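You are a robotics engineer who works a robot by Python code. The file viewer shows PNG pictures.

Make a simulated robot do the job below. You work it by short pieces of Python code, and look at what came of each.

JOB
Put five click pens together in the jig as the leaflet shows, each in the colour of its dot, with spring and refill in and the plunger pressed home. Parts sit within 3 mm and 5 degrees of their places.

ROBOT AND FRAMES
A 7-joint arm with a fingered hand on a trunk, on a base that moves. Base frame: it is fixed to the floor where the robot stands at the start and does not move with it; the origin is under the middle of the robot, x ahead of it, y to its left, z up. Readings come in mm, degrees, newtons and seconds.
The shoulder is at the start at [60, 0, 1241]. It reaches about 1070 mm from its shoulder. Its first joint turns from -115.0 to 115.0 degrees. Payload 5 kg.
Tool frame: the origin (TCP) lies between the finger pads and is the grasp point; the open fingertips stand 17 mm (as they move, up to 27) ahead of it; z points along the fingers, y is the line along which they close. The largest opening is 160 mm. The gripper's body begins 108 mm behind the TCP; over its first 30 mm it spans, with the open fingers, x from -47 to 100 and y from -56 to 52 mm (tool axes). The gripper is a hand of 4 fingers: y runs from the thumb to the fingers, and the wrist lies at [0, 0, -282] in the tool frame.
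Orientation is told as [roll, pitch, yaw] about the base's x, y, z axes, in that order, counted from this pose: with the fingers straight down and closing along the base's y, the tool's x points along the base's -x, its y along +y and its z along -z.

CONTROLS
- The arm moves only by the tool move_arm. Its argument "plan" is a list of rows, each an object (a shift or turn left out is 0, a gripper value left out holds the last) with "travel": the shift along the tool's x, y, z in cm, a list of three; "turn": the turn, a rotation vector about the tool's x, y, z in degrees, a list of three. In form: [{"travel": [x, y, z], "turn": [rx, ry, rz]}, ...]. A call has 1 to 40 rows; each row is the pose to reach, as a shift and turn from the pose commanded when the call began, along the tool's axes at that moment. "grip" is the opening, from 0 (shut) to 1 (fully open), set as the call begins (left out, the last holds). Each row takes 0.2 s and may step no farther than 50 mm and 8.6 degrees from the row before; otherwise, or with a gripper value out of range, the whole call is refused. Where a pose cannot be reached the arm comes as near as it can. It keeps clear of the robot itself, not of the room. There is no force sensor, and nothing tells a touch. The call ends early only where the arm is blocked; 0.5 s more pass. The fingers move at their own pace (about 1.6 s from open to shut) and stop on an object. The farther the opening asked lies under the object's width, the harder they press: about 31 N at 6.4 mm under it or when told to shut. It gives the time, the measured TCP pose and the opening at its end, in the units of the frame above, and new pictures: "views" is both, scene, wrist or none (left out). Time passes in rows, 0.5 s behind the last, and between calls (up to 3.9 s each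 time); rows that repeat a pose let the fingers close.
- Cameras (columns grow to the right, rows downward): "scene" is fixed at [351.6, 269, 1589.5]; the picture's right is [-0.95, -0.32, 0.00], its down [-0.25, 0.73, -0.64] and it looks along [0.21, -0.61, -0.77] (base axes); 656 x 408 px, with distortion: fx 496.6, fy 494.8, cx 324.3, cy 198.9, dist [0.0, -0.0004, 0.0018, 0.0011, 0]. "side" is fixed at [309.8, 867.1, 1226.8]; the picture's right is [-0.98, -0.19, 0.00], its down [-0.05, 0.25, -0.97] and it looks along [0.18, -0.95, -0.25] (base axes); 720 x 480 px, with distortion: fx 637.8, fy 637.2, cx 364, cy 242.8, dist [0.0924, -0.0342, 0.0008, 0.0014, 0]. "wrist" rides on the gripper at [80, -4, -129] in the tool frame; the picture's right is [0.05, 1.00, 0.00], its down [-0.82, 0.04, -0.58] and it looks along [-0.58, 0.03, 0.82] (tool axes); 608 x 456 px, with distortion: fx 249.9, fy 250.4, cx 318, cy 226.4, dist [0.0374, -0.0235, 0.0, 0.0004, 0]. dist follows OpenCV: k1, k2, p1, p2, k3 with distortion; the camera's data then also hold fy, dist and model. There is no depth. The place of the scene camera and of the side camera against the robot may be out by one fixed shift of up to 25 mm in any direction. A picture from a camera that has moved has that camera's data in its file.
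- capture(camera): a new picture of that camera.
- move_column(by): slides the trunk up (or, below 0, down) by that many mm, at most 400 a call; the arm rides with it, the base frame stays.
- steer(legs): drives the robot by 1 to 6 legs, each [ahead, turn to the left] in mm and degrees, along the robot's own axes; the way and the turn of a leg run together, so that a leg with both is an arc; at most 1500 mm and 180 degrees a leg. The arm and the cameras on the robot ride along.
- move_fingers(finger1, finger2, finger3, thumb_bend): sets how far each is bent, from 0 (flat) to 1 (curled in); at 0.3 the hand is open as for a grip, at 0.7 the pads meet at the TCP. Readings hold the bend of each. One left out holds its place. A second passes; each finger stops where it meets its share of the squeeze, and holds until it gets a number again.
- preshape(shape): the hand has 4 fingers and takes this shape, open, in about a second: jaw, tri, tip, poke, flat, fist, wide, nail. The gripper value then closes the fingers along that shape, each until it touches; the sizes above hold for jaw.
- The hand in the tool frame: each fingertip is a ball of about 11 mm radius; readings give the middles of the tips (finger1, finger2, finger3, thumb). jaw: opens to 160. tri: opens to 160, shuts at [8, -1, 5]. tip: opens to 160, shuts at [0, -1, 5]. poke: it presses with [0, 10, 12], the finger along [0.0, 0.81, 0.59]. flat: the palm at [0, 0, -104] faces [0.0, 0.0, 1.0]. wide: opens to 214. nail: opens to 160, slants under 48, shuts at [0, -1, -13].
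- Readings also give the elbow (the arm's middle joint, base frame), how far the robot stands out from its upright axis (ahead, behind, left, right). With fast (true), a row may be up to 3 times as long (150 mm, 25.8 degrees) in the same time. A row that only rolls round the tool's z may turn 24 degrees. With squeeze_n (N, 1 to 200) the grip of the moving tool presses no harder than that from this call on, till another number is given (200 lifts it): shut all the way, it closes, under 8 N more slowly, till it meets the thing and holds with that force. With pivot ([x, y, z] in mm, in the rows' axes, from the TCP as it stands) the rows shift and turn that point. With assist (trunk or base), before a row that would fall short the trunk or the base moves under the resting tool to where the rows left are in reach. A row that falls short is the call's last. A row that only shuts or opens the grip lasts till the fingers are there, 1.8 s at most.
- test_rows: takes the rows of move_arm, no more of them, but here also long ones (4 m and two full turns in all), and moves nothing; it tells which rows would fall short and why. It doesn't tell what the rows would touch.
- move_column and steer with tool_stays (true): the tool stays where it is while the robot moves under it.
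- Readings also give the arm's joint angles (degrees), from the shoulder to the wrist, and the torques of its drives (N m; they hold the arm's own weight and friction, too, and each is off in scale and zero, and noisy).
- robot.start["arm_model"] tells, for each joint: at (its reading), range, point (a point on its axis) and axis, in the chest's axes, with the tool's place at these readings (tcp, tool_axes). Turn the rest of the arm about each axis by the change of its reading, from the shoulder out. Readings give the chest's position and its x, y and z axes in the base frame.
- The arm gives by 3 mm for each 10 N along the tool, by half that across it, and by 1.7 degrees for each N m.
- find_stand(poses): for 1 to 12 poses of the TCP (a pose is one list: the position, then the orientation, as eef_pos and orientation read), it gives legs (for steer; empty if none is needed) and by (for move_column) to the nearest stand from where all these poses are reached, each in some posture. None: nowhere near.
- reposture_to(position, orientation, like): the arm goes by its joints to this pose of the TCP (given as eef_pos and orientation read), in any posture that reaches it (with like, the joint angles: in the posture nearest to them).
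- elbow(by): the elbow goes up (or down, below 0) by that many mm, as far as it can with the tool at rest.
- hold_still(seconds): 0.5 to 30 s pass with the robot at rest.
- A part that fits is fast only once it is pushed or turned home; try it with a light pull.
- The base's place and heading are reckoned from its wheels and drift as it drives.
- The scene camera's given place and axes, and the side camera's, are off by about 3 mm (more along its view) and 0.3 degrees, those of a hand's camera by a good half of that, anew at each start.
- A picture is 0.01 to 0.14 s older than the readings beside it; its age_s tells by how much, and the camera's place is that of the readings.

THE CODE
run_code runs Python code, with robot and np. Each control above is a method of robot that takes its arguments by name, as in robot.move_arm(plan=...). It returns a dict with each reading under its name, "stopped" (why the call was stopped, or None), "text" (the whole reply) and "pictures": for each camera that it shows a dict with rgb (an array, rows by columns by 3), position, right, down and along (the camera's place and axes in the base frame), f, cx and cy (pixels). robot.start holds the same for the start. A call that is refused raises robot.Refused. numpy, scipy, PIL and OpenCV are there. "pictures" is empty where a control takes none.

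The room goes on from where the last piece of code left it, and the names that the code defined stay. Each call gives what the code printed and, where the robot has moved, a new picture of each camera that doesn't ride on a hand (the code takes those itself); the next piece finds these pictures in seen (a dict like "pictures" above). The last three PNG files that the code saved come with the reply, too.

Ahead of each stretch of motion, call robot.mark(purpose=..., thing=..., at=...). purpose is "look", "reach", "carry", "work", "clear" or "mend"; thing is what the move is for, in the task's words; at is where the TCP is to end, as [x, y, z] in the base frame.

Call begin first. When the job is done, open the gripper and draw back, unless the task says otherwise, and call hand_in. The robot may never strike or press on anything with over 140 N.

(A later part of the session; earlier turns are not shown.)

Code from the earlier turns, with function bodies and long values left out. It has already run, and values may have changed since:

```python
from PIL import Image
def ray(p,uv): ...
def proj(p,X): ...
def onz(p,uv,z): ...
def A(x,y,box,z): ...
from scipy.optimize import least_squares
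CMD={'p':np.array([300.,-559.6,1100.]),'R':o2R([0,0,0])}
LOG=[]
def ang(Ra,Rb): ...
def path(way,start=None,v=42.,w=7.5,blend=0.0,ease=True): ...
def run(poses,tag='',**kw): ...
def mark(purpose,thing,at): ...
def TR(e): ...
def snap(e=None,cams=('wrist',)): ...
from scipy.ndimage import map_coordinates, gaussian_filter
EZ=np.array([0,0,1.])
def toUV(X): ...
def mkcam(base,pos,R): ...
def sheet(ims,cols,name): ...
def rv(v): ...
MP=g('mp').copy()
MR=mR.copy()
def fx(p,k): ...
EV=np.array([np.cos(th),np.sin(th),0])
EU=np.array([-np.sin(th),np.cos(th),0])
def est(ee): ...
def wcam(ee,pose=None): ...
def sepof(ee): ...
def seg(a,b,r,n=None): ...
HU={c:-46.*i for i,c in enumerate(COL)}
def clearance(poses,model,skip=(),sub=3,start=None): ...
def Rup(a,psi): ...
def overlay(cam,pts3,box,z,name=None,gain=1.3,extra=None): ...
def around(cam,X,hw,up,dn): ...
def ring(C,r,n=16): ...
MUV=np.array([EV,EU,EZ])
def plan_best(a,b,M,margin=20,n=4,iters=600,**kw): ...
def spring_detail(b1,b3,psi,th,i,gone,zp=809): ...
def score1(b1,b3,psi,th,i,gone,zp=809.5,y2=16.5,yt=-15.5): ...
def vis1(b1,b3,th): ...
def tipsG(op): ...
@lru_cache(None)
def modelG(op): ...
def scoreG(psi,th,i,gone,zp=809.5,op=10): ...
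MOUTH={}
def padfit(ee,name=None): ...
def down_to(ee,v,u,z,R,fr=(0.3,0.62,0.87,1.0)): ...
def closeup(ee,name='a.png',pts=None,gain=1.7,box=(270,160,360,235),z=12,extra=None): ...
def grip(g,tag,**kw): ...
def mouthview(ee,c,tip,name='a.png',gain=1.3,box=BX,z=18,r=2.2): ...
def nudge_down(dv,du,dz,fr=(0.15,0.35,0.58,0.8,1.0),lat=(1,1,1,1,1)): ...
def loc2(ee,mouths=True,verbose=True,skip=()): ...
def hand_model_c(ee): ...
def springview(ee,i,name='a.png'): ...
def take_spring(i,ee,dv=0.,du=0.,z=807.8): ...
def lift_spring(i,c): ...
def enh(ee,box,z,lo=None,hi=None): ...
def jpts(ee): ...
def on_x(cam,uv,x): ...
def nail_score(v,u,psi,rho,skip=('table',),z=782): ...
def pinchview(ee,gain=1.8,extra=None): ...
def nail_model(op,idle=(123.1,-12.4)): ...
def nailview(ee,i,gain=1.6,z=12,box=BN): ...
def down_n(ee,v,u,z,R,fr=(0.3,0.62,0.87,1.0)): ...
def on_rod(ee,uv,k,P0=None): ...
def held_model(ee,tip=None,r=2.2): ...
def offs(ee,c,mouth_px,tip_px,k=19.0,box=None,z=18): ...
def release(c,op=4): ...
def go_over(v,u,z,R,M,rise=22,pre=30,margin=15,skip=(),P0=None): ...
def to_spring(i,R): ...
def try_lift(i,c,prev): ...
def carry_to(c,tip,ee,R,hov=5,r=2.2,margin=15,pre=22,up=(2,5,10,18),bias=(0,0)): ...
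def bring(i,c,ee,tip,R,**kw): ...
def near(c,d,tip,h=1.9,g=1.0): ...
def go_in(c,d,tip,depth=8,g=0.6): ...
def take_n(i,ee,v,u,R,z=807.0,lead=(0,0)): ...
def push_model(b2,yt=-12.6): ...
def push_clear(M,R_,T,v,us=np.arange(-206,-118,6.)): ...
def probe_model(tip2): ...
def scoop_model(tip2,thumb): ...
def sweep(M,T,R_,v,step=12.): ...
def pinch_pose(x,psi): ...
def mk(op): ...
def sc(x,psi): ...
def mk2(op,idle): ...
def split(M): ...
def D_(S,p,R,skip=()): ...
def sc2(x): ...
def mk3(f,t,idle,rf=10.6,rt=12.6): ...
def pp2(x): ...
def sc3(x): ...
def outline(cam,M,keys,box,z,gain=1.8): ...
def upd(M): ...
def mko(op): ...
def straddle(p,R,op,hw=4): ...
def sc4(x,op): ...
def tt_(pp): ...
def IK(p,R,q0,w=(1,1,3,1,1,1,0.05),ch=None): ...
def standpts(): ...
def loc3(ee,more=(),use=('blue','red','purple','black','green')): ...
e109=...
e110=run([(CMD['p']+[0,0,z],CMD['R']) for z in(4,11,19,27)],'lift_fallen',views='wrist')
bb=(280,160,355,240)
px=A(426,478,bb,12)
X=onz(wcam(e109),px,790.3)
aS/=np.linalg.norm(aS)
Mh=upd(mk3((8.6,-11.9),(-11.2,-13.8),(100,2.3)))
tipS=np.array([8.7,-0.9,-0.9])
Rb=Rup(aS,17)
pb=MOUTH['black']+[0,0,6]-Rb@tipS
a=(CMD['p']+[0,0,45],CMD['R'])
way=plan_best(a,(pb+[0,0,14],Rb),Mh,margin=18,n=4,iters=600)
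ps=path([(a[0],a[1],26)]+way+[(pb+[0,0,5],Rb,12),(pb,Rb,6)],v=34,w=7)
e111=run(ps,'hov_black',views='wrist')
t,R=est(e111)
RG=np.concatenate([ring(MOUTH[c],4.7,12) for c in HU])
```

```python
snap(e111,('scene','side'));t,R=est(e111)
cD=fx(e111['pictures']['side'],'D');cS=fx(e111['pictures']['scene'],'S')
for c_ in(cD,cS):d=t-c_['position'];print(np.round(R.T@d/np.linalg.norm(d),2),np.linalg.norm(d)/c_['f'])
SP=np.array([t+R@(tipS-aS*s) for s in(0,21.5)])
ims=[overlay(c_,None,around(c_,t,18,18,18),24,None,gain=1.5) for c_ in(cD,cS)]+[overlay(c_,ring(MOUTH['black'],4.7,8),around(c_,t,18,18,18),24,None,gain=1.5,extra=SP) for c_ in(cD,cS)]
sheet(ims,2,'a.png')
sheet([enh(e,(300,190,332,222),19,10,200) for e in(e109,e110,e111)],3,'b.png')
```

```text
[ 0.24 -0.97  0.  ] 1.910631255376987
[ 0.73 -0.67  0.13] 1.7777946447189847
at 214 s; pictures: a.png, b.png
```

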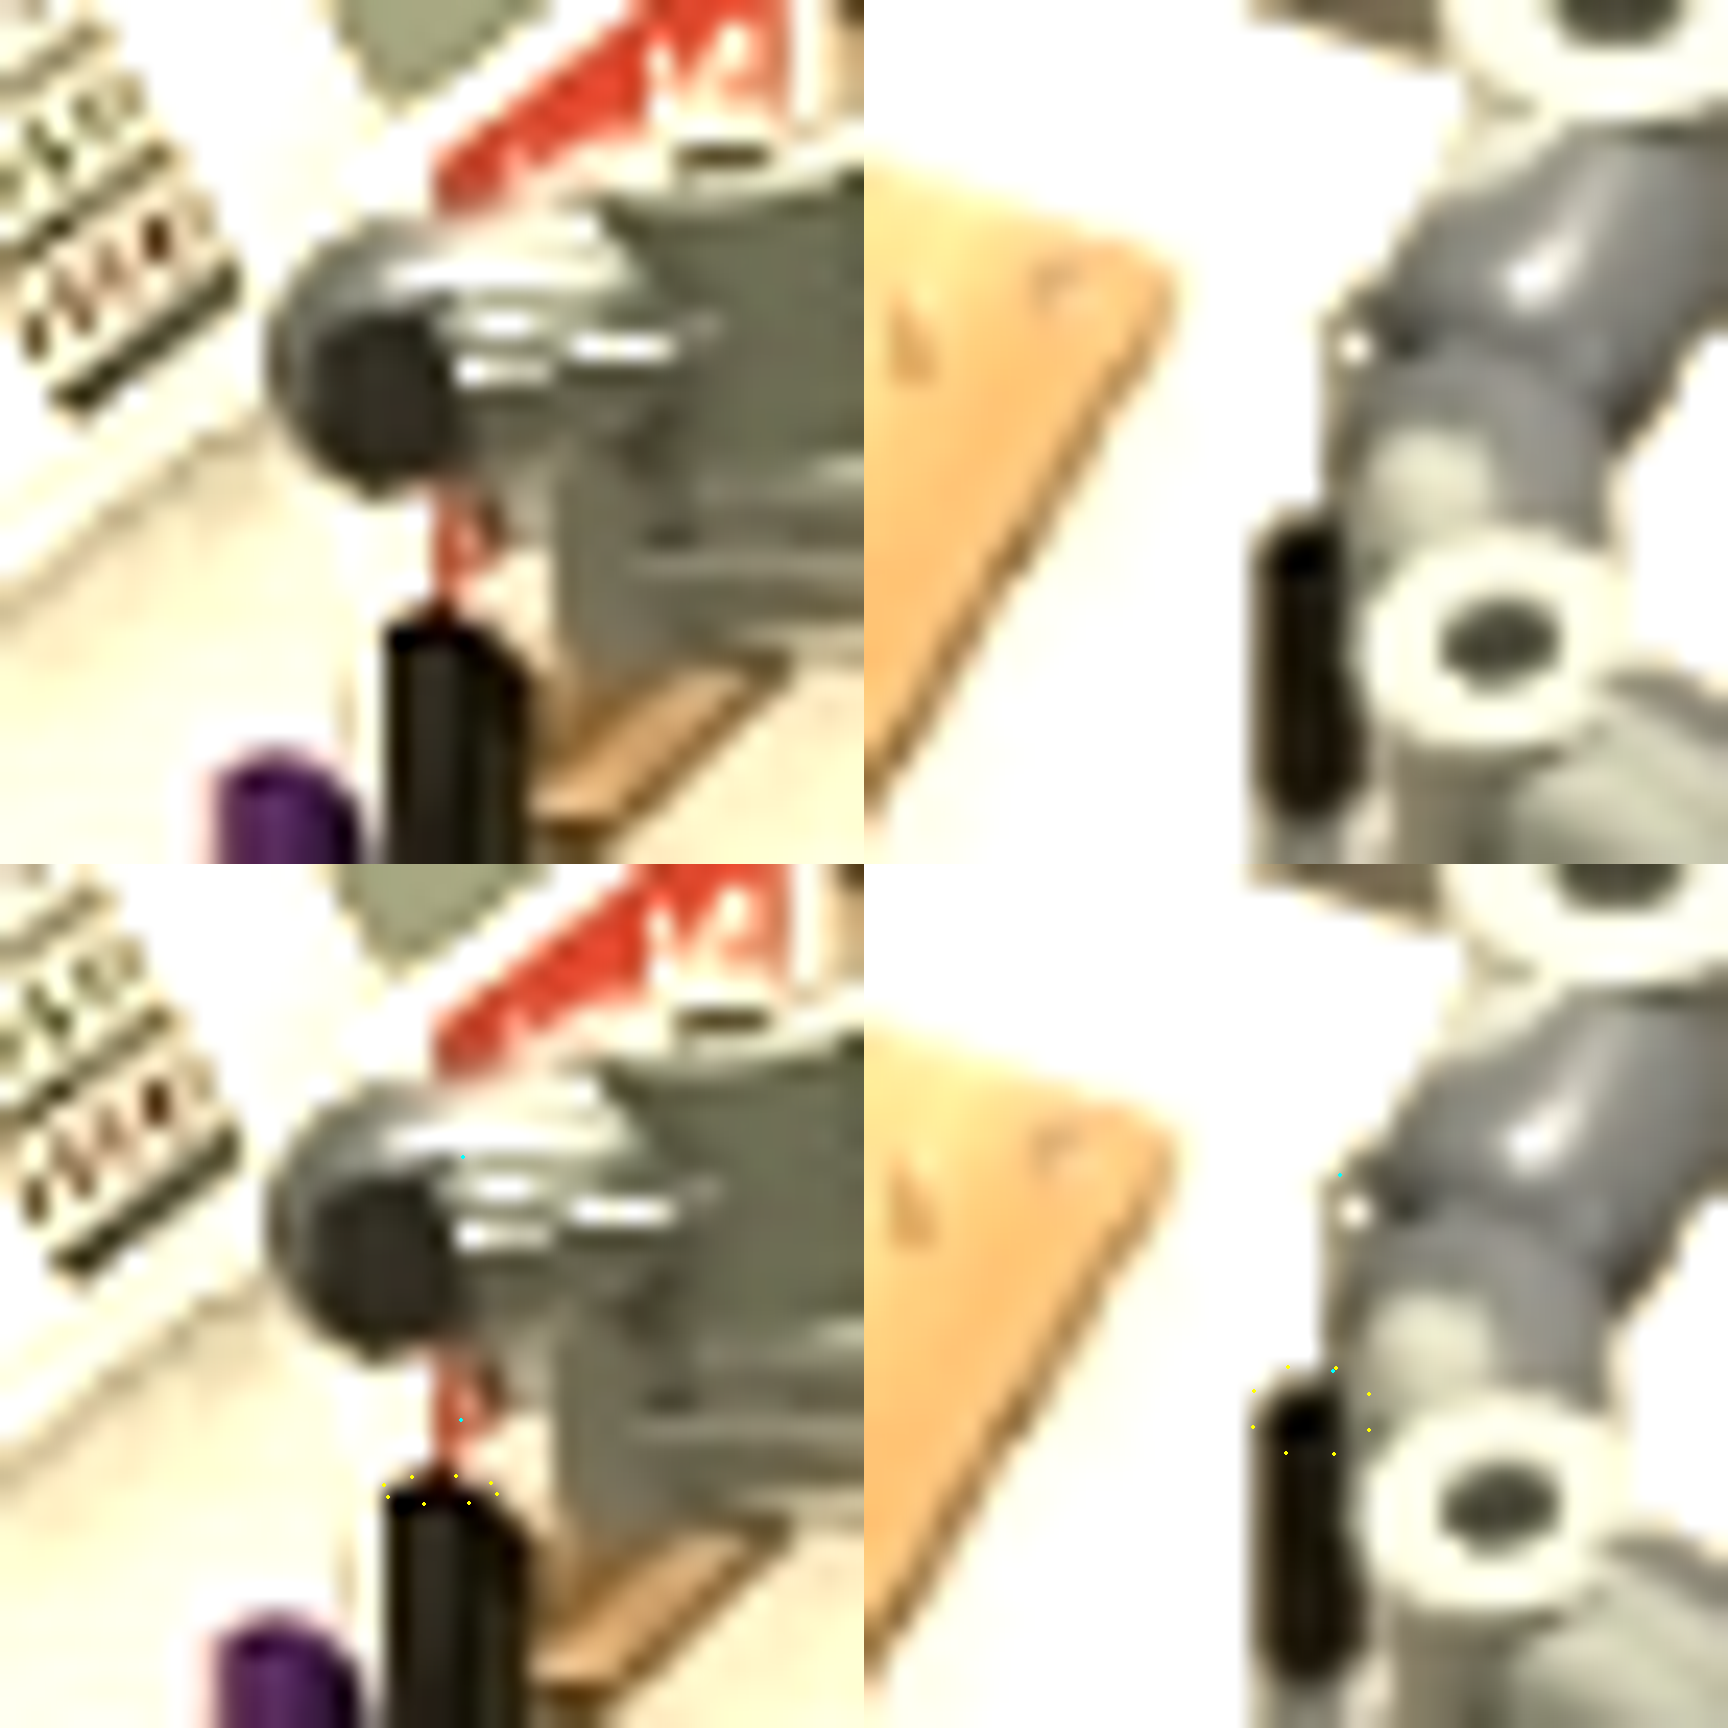

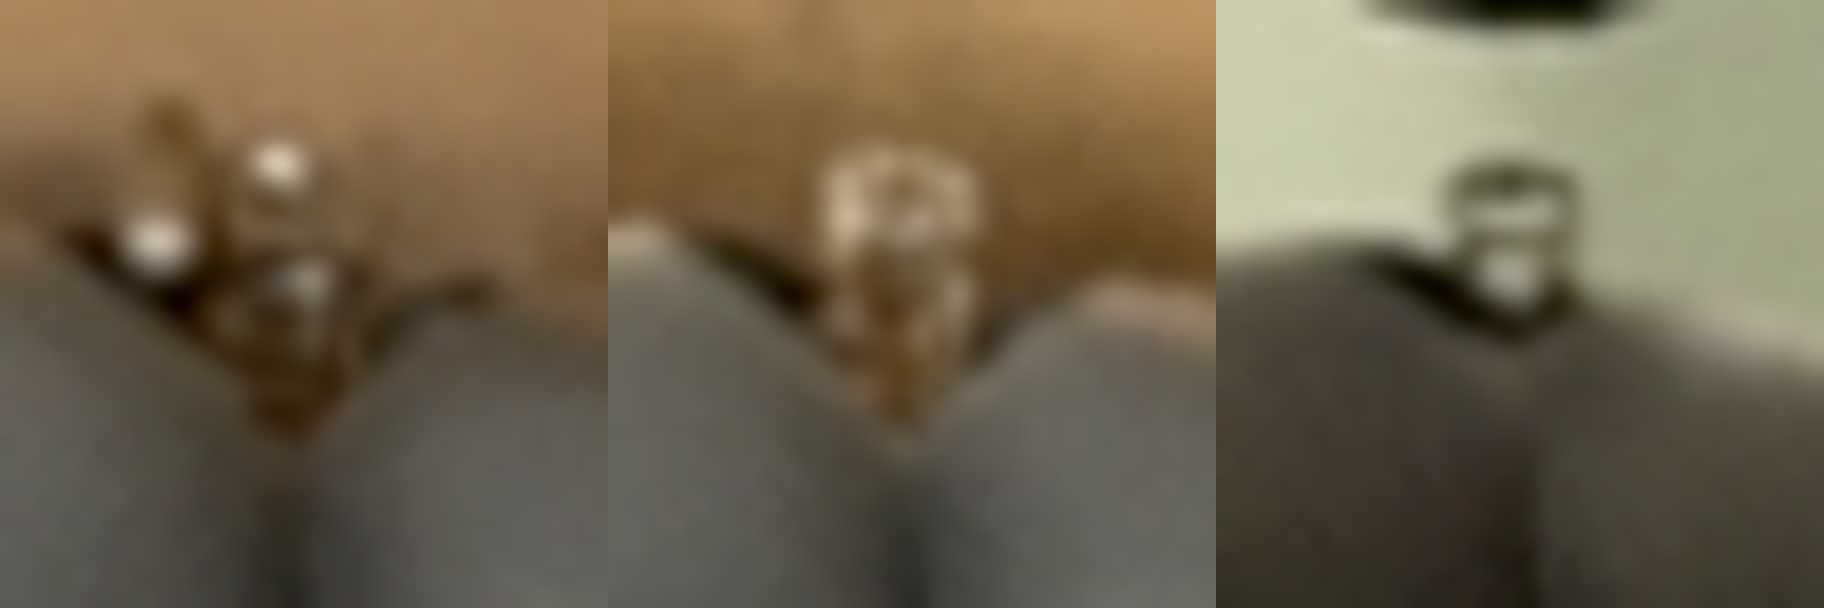

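```python
def edge_at(cam,P,n2,w=3.0):
    q=proj(cam,P);s=np.arange(-w,w+.01,0.1);X=q[0]+s*n2[0];Y=q[1]+s*n2[1]
    f=np.array([map_coordinates(cam['rgb'][...,k].astype(float),[Y,X],order=3) for k in range(3)]).mean(0)
    g=np.abs(np.gradient(f));k=g.argmax();m=(g>0.5*g[k])&(np.abs(s-s[k])<1.2)
    return q+np.array(n2)*(s[m]@g[m]/g[m].sum())
def sil(cam,c,dz,side,r):
    C=MOUTH[c]-EZ*dz;d=C-cam['position'];d[2]=0;n=np.cross(d,EZ);n/=np.linalg.norm(n);n*=np.sign(n@np.array(cam['right']))*side
    return C+n*r-d/np.linalg.norm(d)*r*r/np.linalg.norm(d)
def rimtop(cam,c,r):
    d=MOUTH[c]-cam['position'];d[2]=0;return MOUTH[c]-d/np.linalg.norm(d)*r
def loc_side(ee,L=(('black',-1),('black',1),('purple',-1),('blue',-1),('blue',1)),tops=('black','purple','blue'),dzs=(3,6,9,12),verbose=True):
    t0_,R0_=est(ee);x=np.r_[np.zeros(6),4.7]
    for it in range(3):
        cam=wcam(ee,(t0_+x[:3],rv(x[3:6])@R0_));ob=[(c,s,dz,edge_at(cam,sil(cam,c,dz,s,x[6]),(1,0),3 if it==0 else 2)) for c,s in L for dz in dzs]
        ot=[(c,edge_at(cam,rimtop(cam,c,x[6]),(0,1),2)) for c in tops]
        def f(x):
            cm=wcam(ee,(t0_+x[:3],rv(x[3:6])@R0_))
            return np.r_[x[:3]/0.6,x[3:6]/0.1,(x[6]-4.7)/0.1,[(proj(cm,sil(cm,c,dz,s,x[6]))[0]-q[0])/0.6 for c,s,dz,q in ob],[(proj(cm,rimtop(cm,c,x[6]))[1]-q[1])/0.5 for c,q in ot]]
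        sol=least_squares(f,x);x=sol.x
    ee['pose']=(t0_+x[:3],rv(x[3:6])@R0_)
    if verbose:print('fix',np.round(MUV@x[:3],2),np.round(x[3:],2),np.round(sol.fun[7:]*0.6,1))
    return ee['pose']
t,R=loc_side(e111)
def tip_at(ee,px,z):
    ct=mkcam(ee['pictures']['wrist'],MP,MR);o,v=ray(ct,px);return o+v*(z-o[2])/v[2]
tipS=tip_at(e111,A(1512-1216,205,(300,190),19),-1.6);print(np.round(tipS,2));d=toUV(t+R@tipS)-toUV(MOUTH['black']);print(np.round(d,2),'tool',np.round(R.T@(t+R@tipS-MOUTH['black']),2))
overlay(wcam(e111),RG,(295,130,465,215),11,'a.png',gain=1.5,extra=ring(t+R@tipS,2.2,8))
```

```text
fix [ 0.66 -0.53  0.65] [ 0.01 -0.01 -0.09  4.87] [-0.5 -0.3 -0.2 -0.3 -0.1  0.1 -0.2 -0.1  0.7  1.3  1.4  1.3 -0.5 -0.4
 -0.3 -0.5  0.1 -0.5 -0.7 -0.5  0.2  0.5 -0.6]
[ 8.75 -0.86 -1.6 ]
[-1.96  0.03  6.75] tool [-6.53  0.65 -2.52]
at 214 s; pictures: a.png
```

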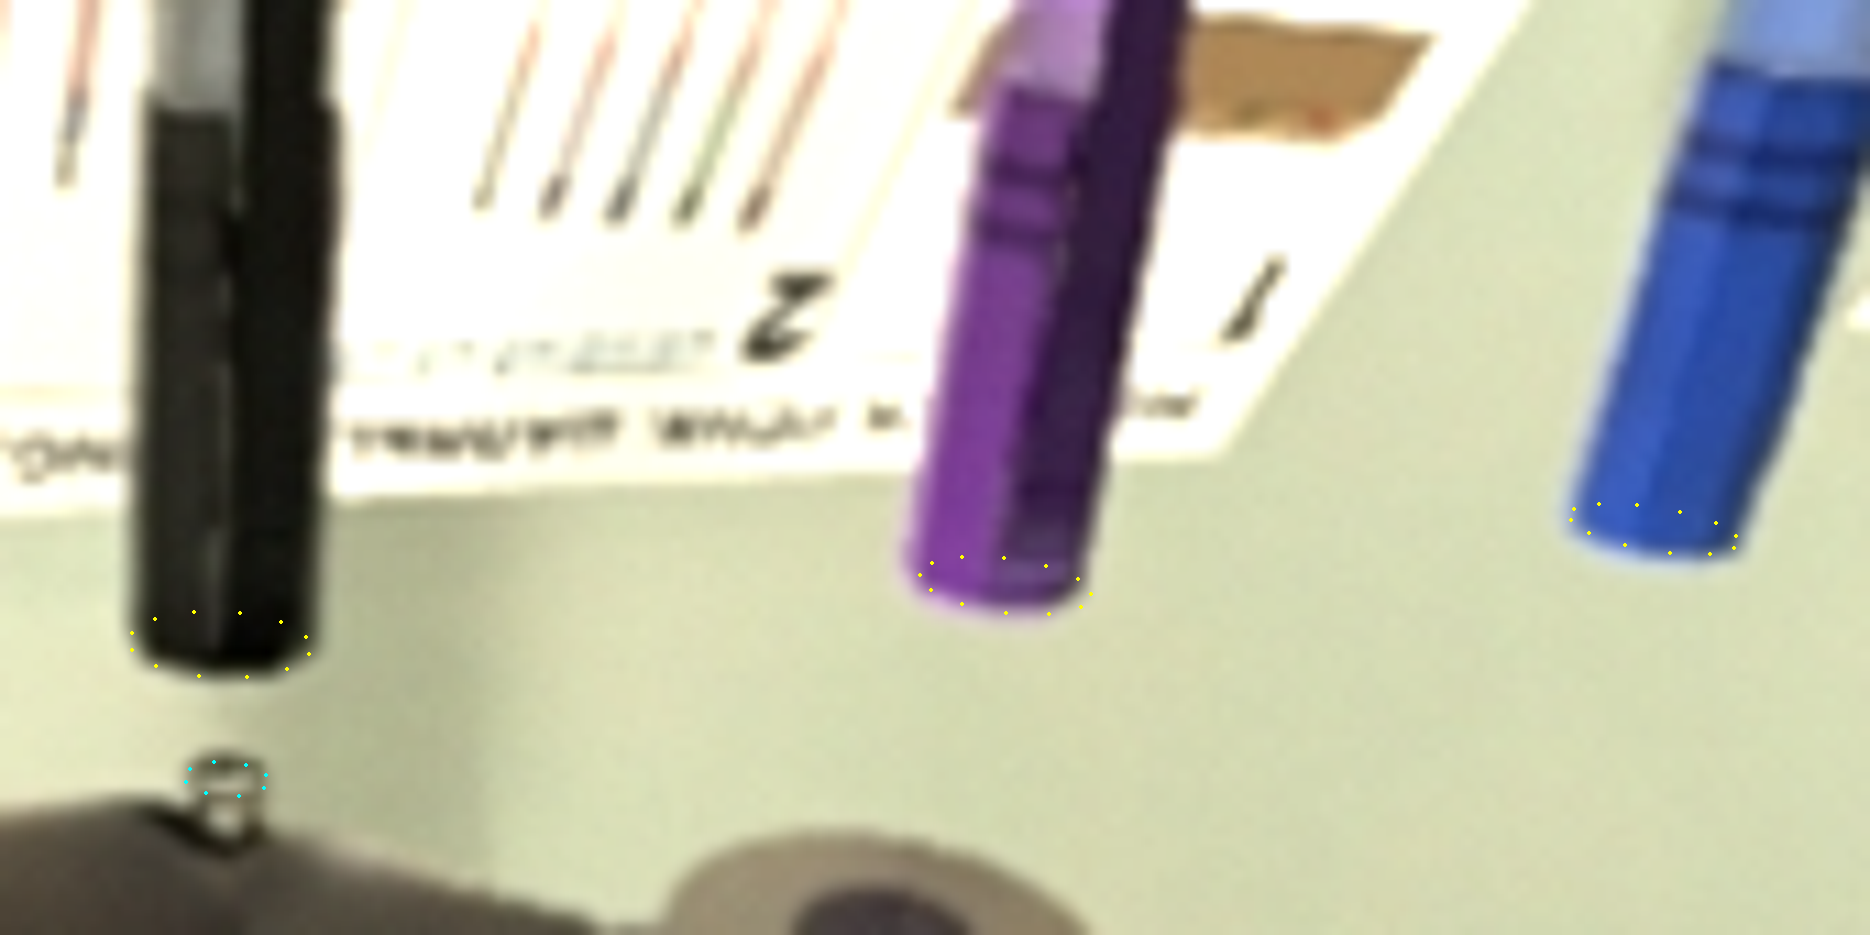

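```python
def look_black(ee):
    snap(ee,('scene','side'));t,R=loc_side(ee);d=t+R@tipS-MOUTH['black'];hd=np.cos(np.radians(17))*EV+np.sin(np.radians(17))*EU;lt=np.cross(EZ,hd)
    print('fwd %.2f lat %.2f up %.2f'%(d@hd,d@lt,d[2]),sepof(ee));cD=fx(ee['pictures']['side'],'D');cS=fx(ee['pictures']['scene'],'S');SP=np.array([t+R@(tipS-aS*s) for s in(0,21.5)])
    ims=[overlay(c_,ring(MOUTH['black'],4.7,8),around(c_,MOUTH['black'],12,18,6),25,None,gain=1.2,extra=SP) for c_ in(cD,cS)]+[overlay(wcam(ee),RG,(296,178,336,218),15,None,gain=1.5,extra=ring(t+R@tipS,2.2,8))]
    sheet(ims,3,'a.png')
e112=run(nudge_down(2.15,0.2,4.0,fr=(0.3,0.65,1),lat=(0.6,1,1)),'near_black',views='wrist');look_black(e112)
```

```text
t 215.4 pos [509.9, -287.3, 938.9] ori [3.9, -84.3, 7.6] w 0.0 stop None | cmd [ 510.3 -288.6  939.6] dR 0.47
   tips [[29.6, 103.6, 0.3], [0.0, 6.3, -11.2], [-29.9, 104.0, 0.0], [-0.1, -9.9, -14.0]] bend [0.2, 0.76, 0.19, 0.84] q [102.6, 78.6, 37.2, 117.9, -84.1, -53.8, -81.3]
fix [ 0.6  -1.08  0.93] [ 0.09 -0.01 -0.04  4.86] [-0.5 -0.4 -0.5 -0.2 -0.2 -0.  -0.2 -0.2  0.6  1.4  1.5  1.3 -0.5 -0.4
 -0.5 -0.3 -0.  -0.4 -0.6 -0.5 -0.9  1.   0.3]
fwd 1.25 lat -0.07 up 2.21 16.440498775888766
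at 215 s; pictures: scene, side, a.png
```

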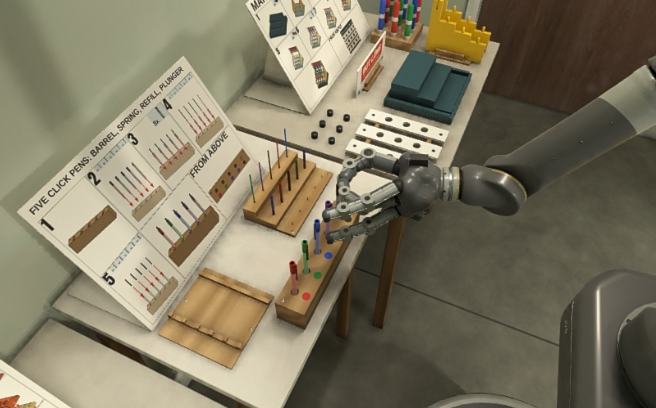

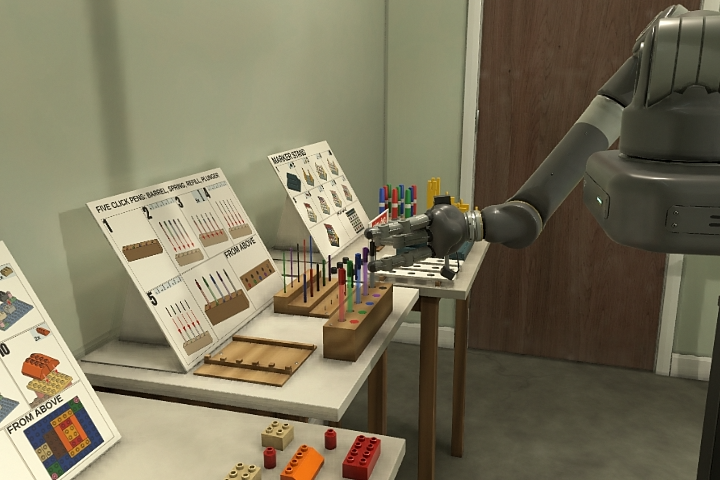

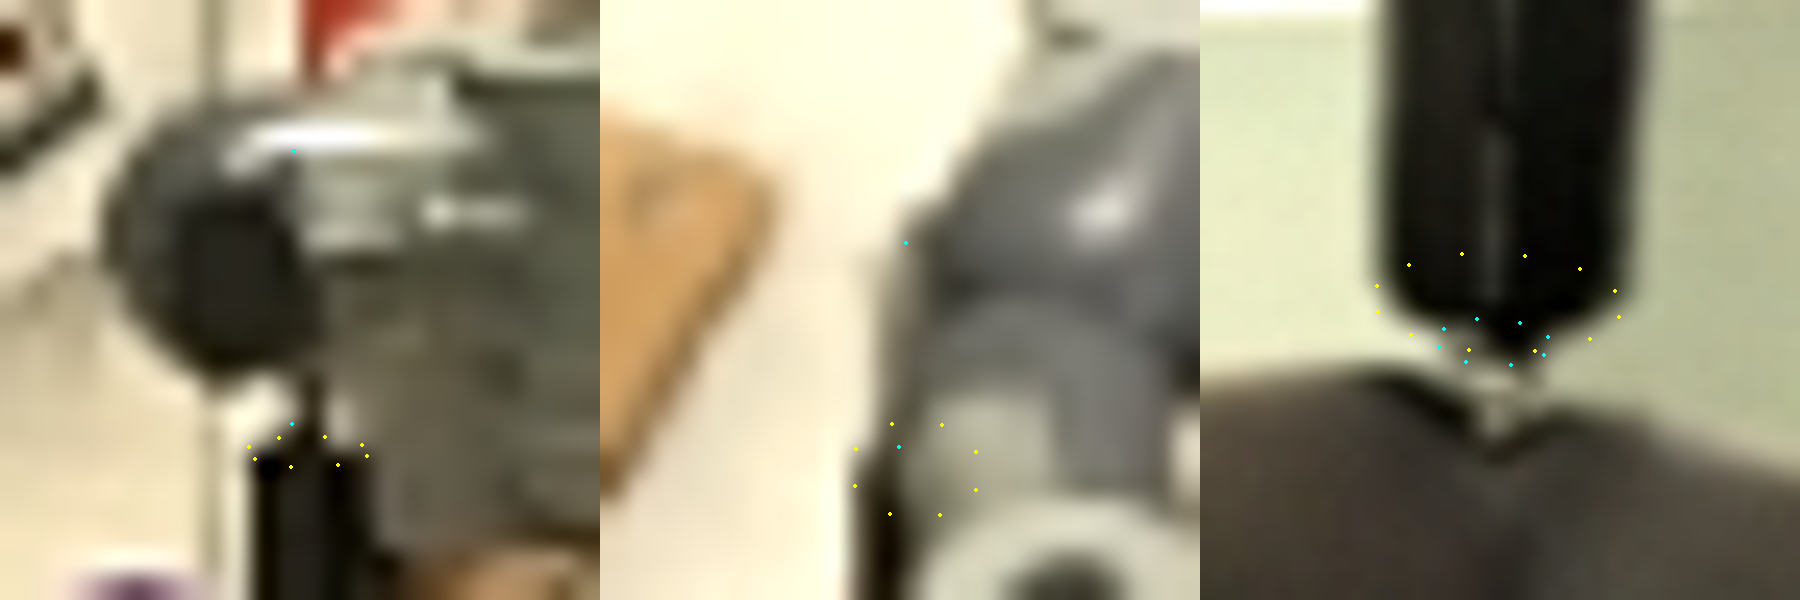

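```python
def crop(ee,cam,box,z,lo=None,hi=None,g=1.0):
    a=ee['pictures'][cam]['rgb'][box[1]:box[3],box[0]:box[2]].astype(float);lo=a.min() if lo is None else lo;hi=a.max() if hi is None else hi
    a=np.clip((a-lo)/(hi-lo),0,1)**g*255;return Image.fromarray(a.astype(np.uint8)).resize(((box[2]-box[0])*z,(box[3]-box[1])*z),Image.BICUBIC)
bS=around(cS,MOUTH['black'],12,18,6);bD=around(cD,MOUTH['black'],12,18,6);print(bS,bD)
sheet([crop(e,c,b,25) for e in(e111,e112) for c,b in(('side',bD),('scene',bS),('wrist',(304,190,328,214)))],3,'a.png')
for e in(e111,e112):
    print(np.round(e['pictures']['scene']['rgb'][bS[1]+6:bS[1]+17,bS[0]+8:bS[0]+18].mean(2)).astype(int))
```

```text
(np.int64(326), np.int64(166), np.int64(350), np.int64(190)) (np.int64(360), np.int64(224), np.int64(384), np.int64(248))
[[200 201 205 204 209 213 214 175  92  80]
 [199 197 202 204 211 193 156 118  74  80]
 [196 198 200 201 198 163  90  63  64  71]
 [194 197 198 199 173 106  90  55  50  59]
 [193 195 197 201 184 112 162  73  40  62]
 [197 197 199 202 190 100  88  74  79  89]
 [195 195 199 201 201 106  79  77  83  87]
 [195 196 199 201 206  98  66  76  91  96]
 [191 196 200 206 213  81  60  98 130 140]
 [193 196 201 208 216  74  71 121 143 152]
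 [195 199 207 205 196  85  86 115 133 145]]
[[199 202 204 206 212 213 141  91  90  92]
 [199 201 205 208 212 181  95  83  90  94]
 [196 199 203 198 149 102  73  84  89  97]
 [193 197 198 181  99  63  71  79  86  90]
 [191 194 177 149  98  56  61  69  74  79]
 [195 197 176 129  91  52  44  59  71  74]
 [194 197 182 116  87  59  66  85  93  91]
 [193 197 185 108  76  76  87  91  91  96]
 [190 197 184 104  76  81  84  89  88  95]
 [192 196 185 105  70  83  96 109 108 106]
 [194 200 185  91  67 113 140 148 139 130]]
at 215 s; pictures: a.png
```

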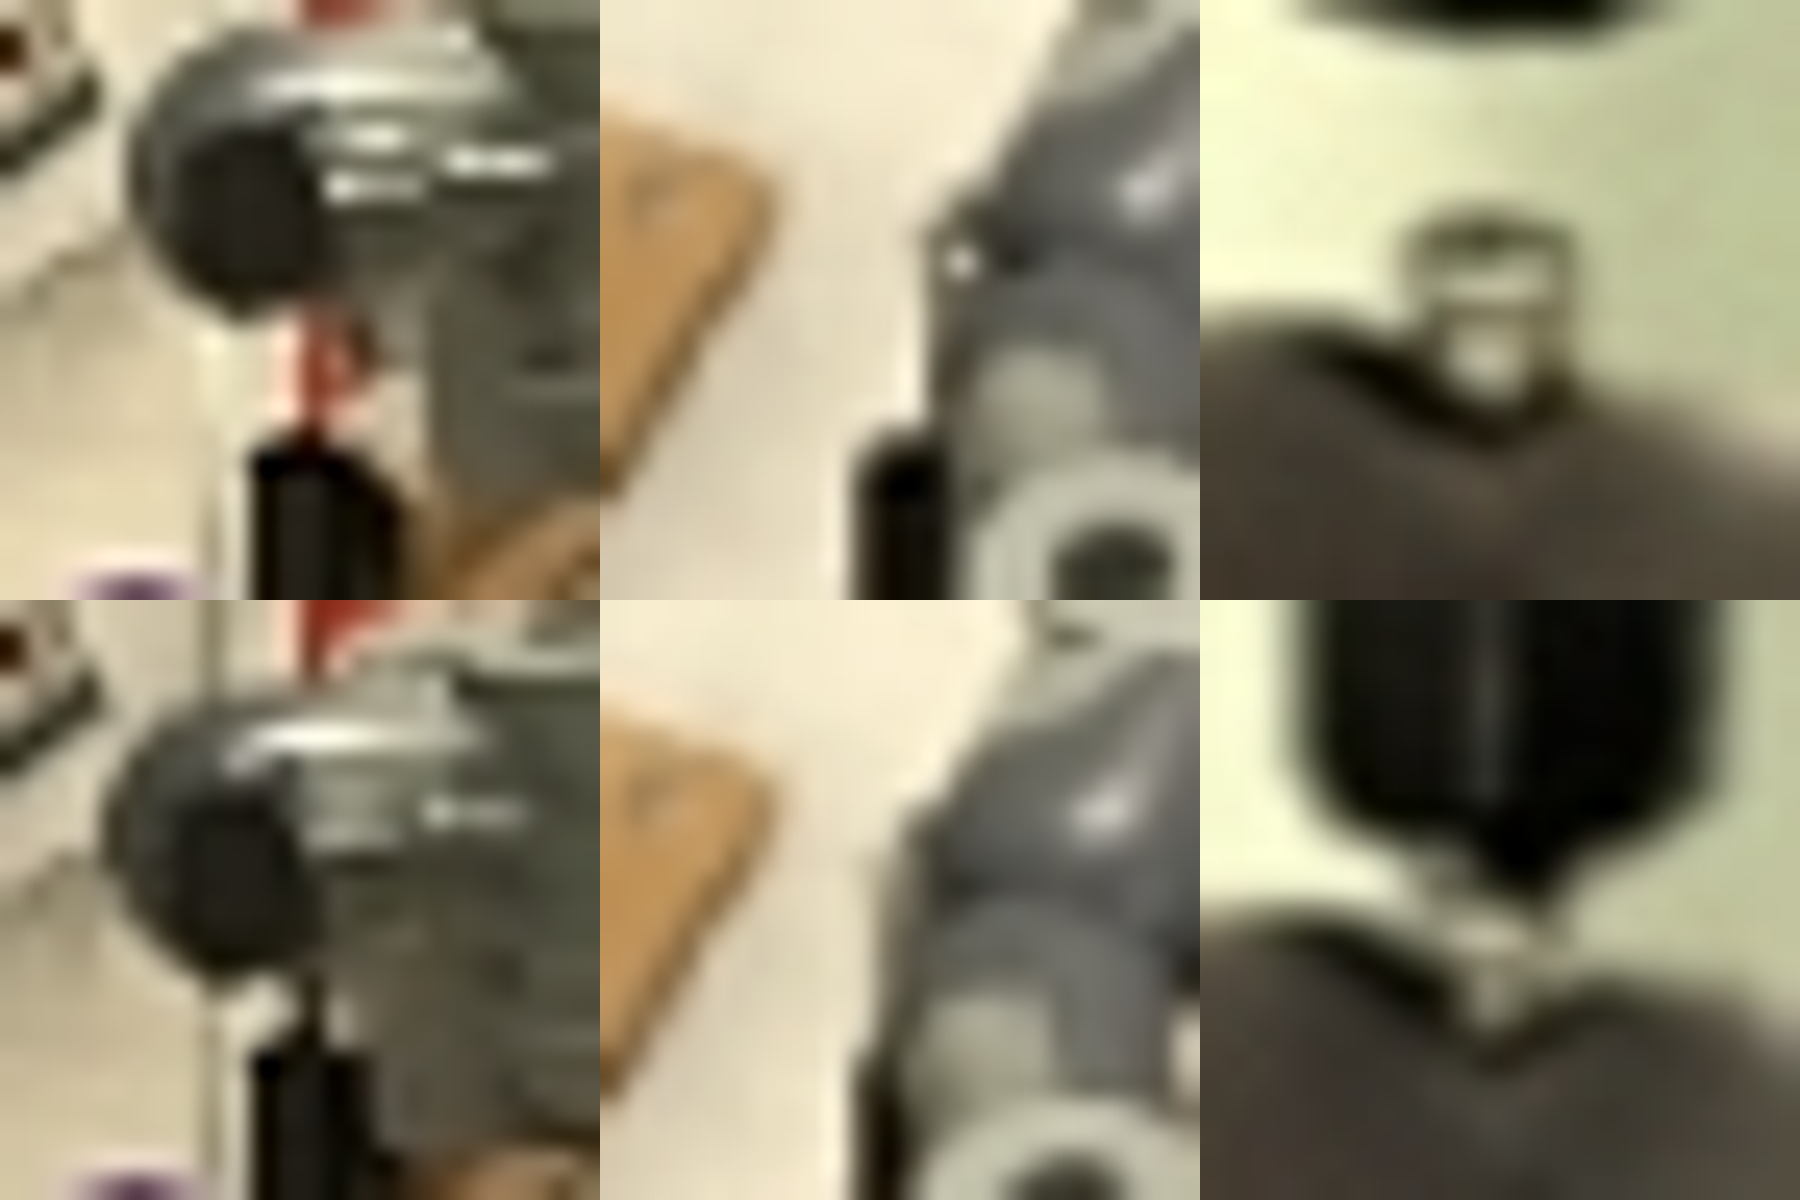

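```python
e113=run(nudge_down(-0.9,-0.2,1.2,fr=(0.4,1),lat=(1,1)),'near_black2',views='wrist');look_black(e113)
sheet([crop(e,c,b,25) for e in(e112,e113) for c,b in(('side',bD),('scene',bS),('wrist',(304,190,328,214)))],3,'b.png')
```

```text
t 216.2 pos [508.1, -288.1, 937.3] ori [4.1, -84.2, 7.4] w 0.0 stop None | cmd [ 509.4 -288.7  938.4] dR 0.49
   tips [[30.1, 107.8, -1.9], [0.0, 6.3, -11.2], [-30.4, 106.3, -1.2], [-0.1, -9.9, -14.0]] bend [0.17, 0.76, 0.17, 0.84] q [100.4, 77.2, 34.9, 117.8, -81.3, -57.2, -80.8]
fix [ 0.59 -0.38  1.24] [ 0.04 -0.01 -0.09  4.81] [-0.6 -0.3 -0.6 -0.2  0.1  0.3  0.   0.1  0.9  0.5  1.3  1.4 -0.4 -0.1
 -0.6 -0.3 -0.  -0.7 -0.6 -0.8  0.4  0.1 -0.1]
fwd -0.02 lat 0.76 up 1.12 16.440498775888766
at 216 s; pictures: scene, side, a.png, b.png
```

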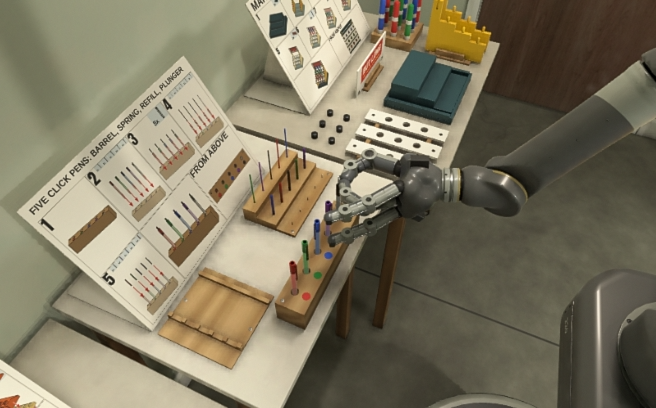

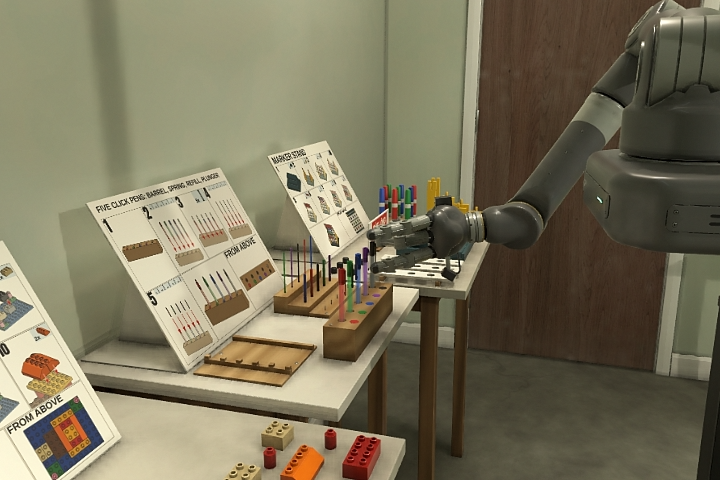

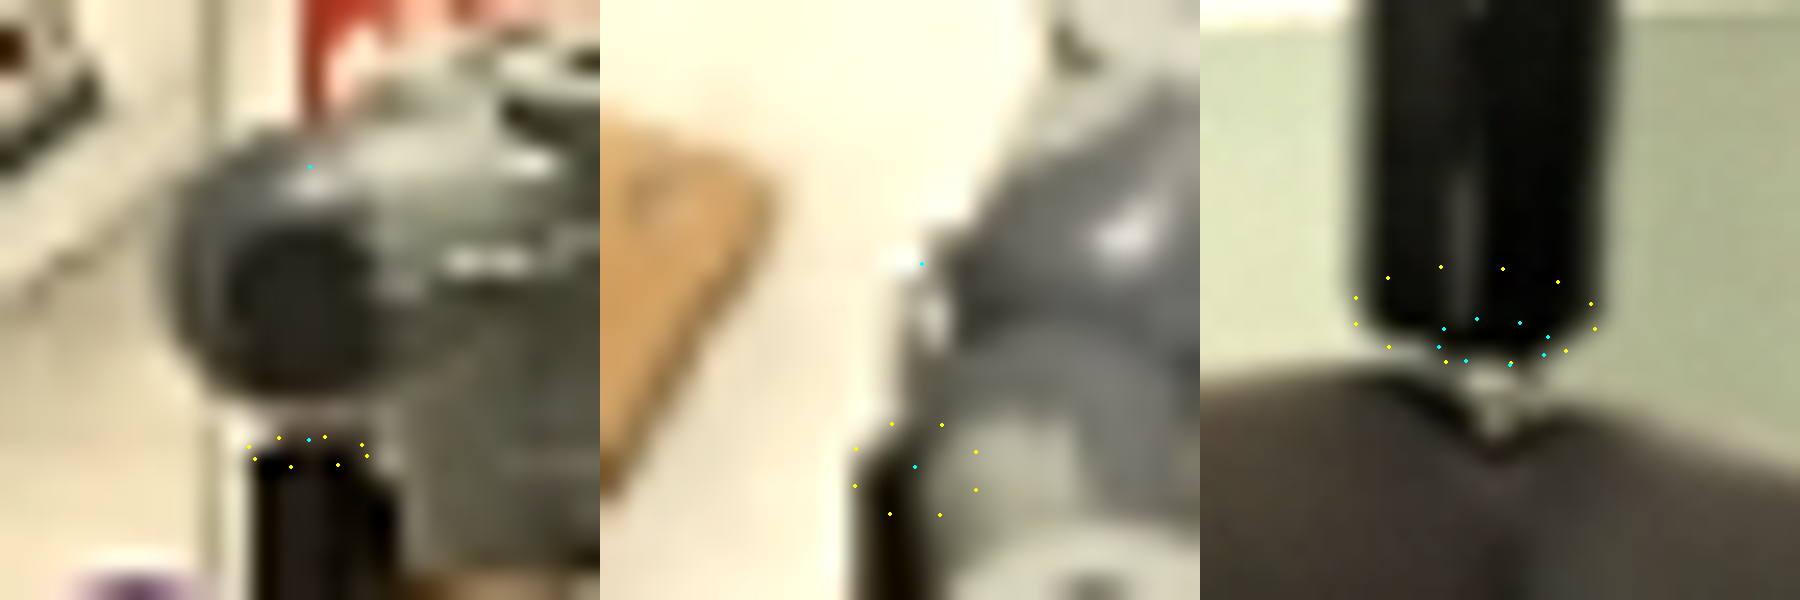

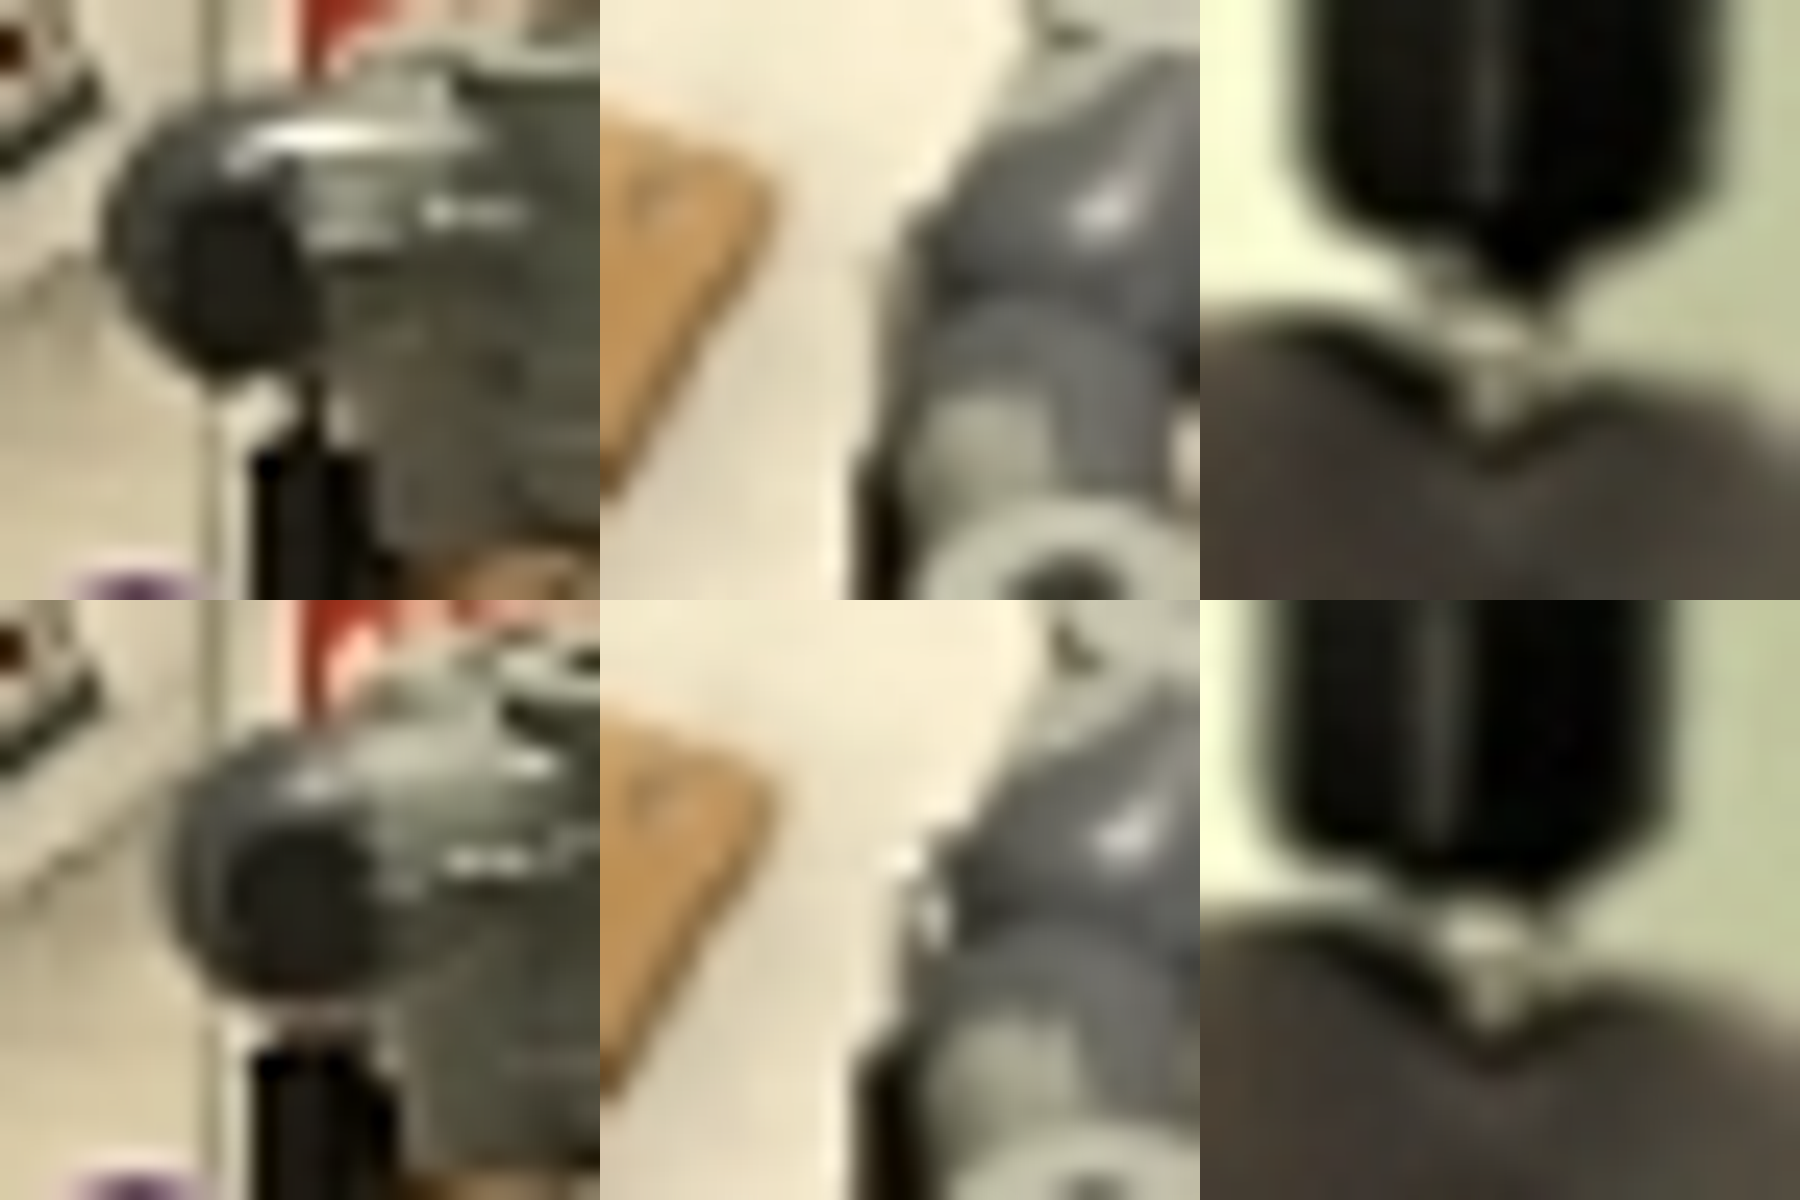

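```python
e114=run(nudge_down(0.25,-0.55,2.5,fr=(0.15,0.5,1),lat=(1,1,1)),'in_black',views='wrist');look_black(e114);print(e114['joint torques'],e113['joint torques'])
sheet([crop(e,c,b,25) for e in(e113,e114) for c,b in(('side',bD),('scene',bS),('wrist',(304,190,328,214)))],3,'b.png')
```

```text
t 217.3 pos [508.4, -288.6, 934.9] ori [3.5, -84.3, 8.0] w 0.0 stop None | cmd [ 509.6 -289.2  935.9] dR 0.44
   tips [[30.1, 107.8, -1.9], [0.0, 6.3, -11.2], [-30.4, 106.3, -1.2], [-0.1, -9.9, -14.0]] bend [0.17, 0.76, 0.17, 0.84] q [98.0, 75.8, 32.6, 117.5, -78.6, -60.6, -80.0]
fix [0.88 0.37 2.05] [ 0.04 -0.01 -0.13  4.75] [-0.1  0.1  0.1 -0.1  0.5  0.2  0.1  0.3  0.2 -0.1  1.   0.9 -0.3 -0.3
 -0.4 -0.4 -0.1 -0.6 -0.5 -0.7  0.6  0.5 -0.5]
fwd 0.68 lat -0.22 up -0.29 16.440498775888766
[0.61, -17.43, 6.62, -0.48, -0.05, -0.84, 0.23] [0.08, -16.73, 7.57, -0.83, 0.09, -1.41, 0.13]
at 217 s; pictures: scene, side, a.png, b.png
```

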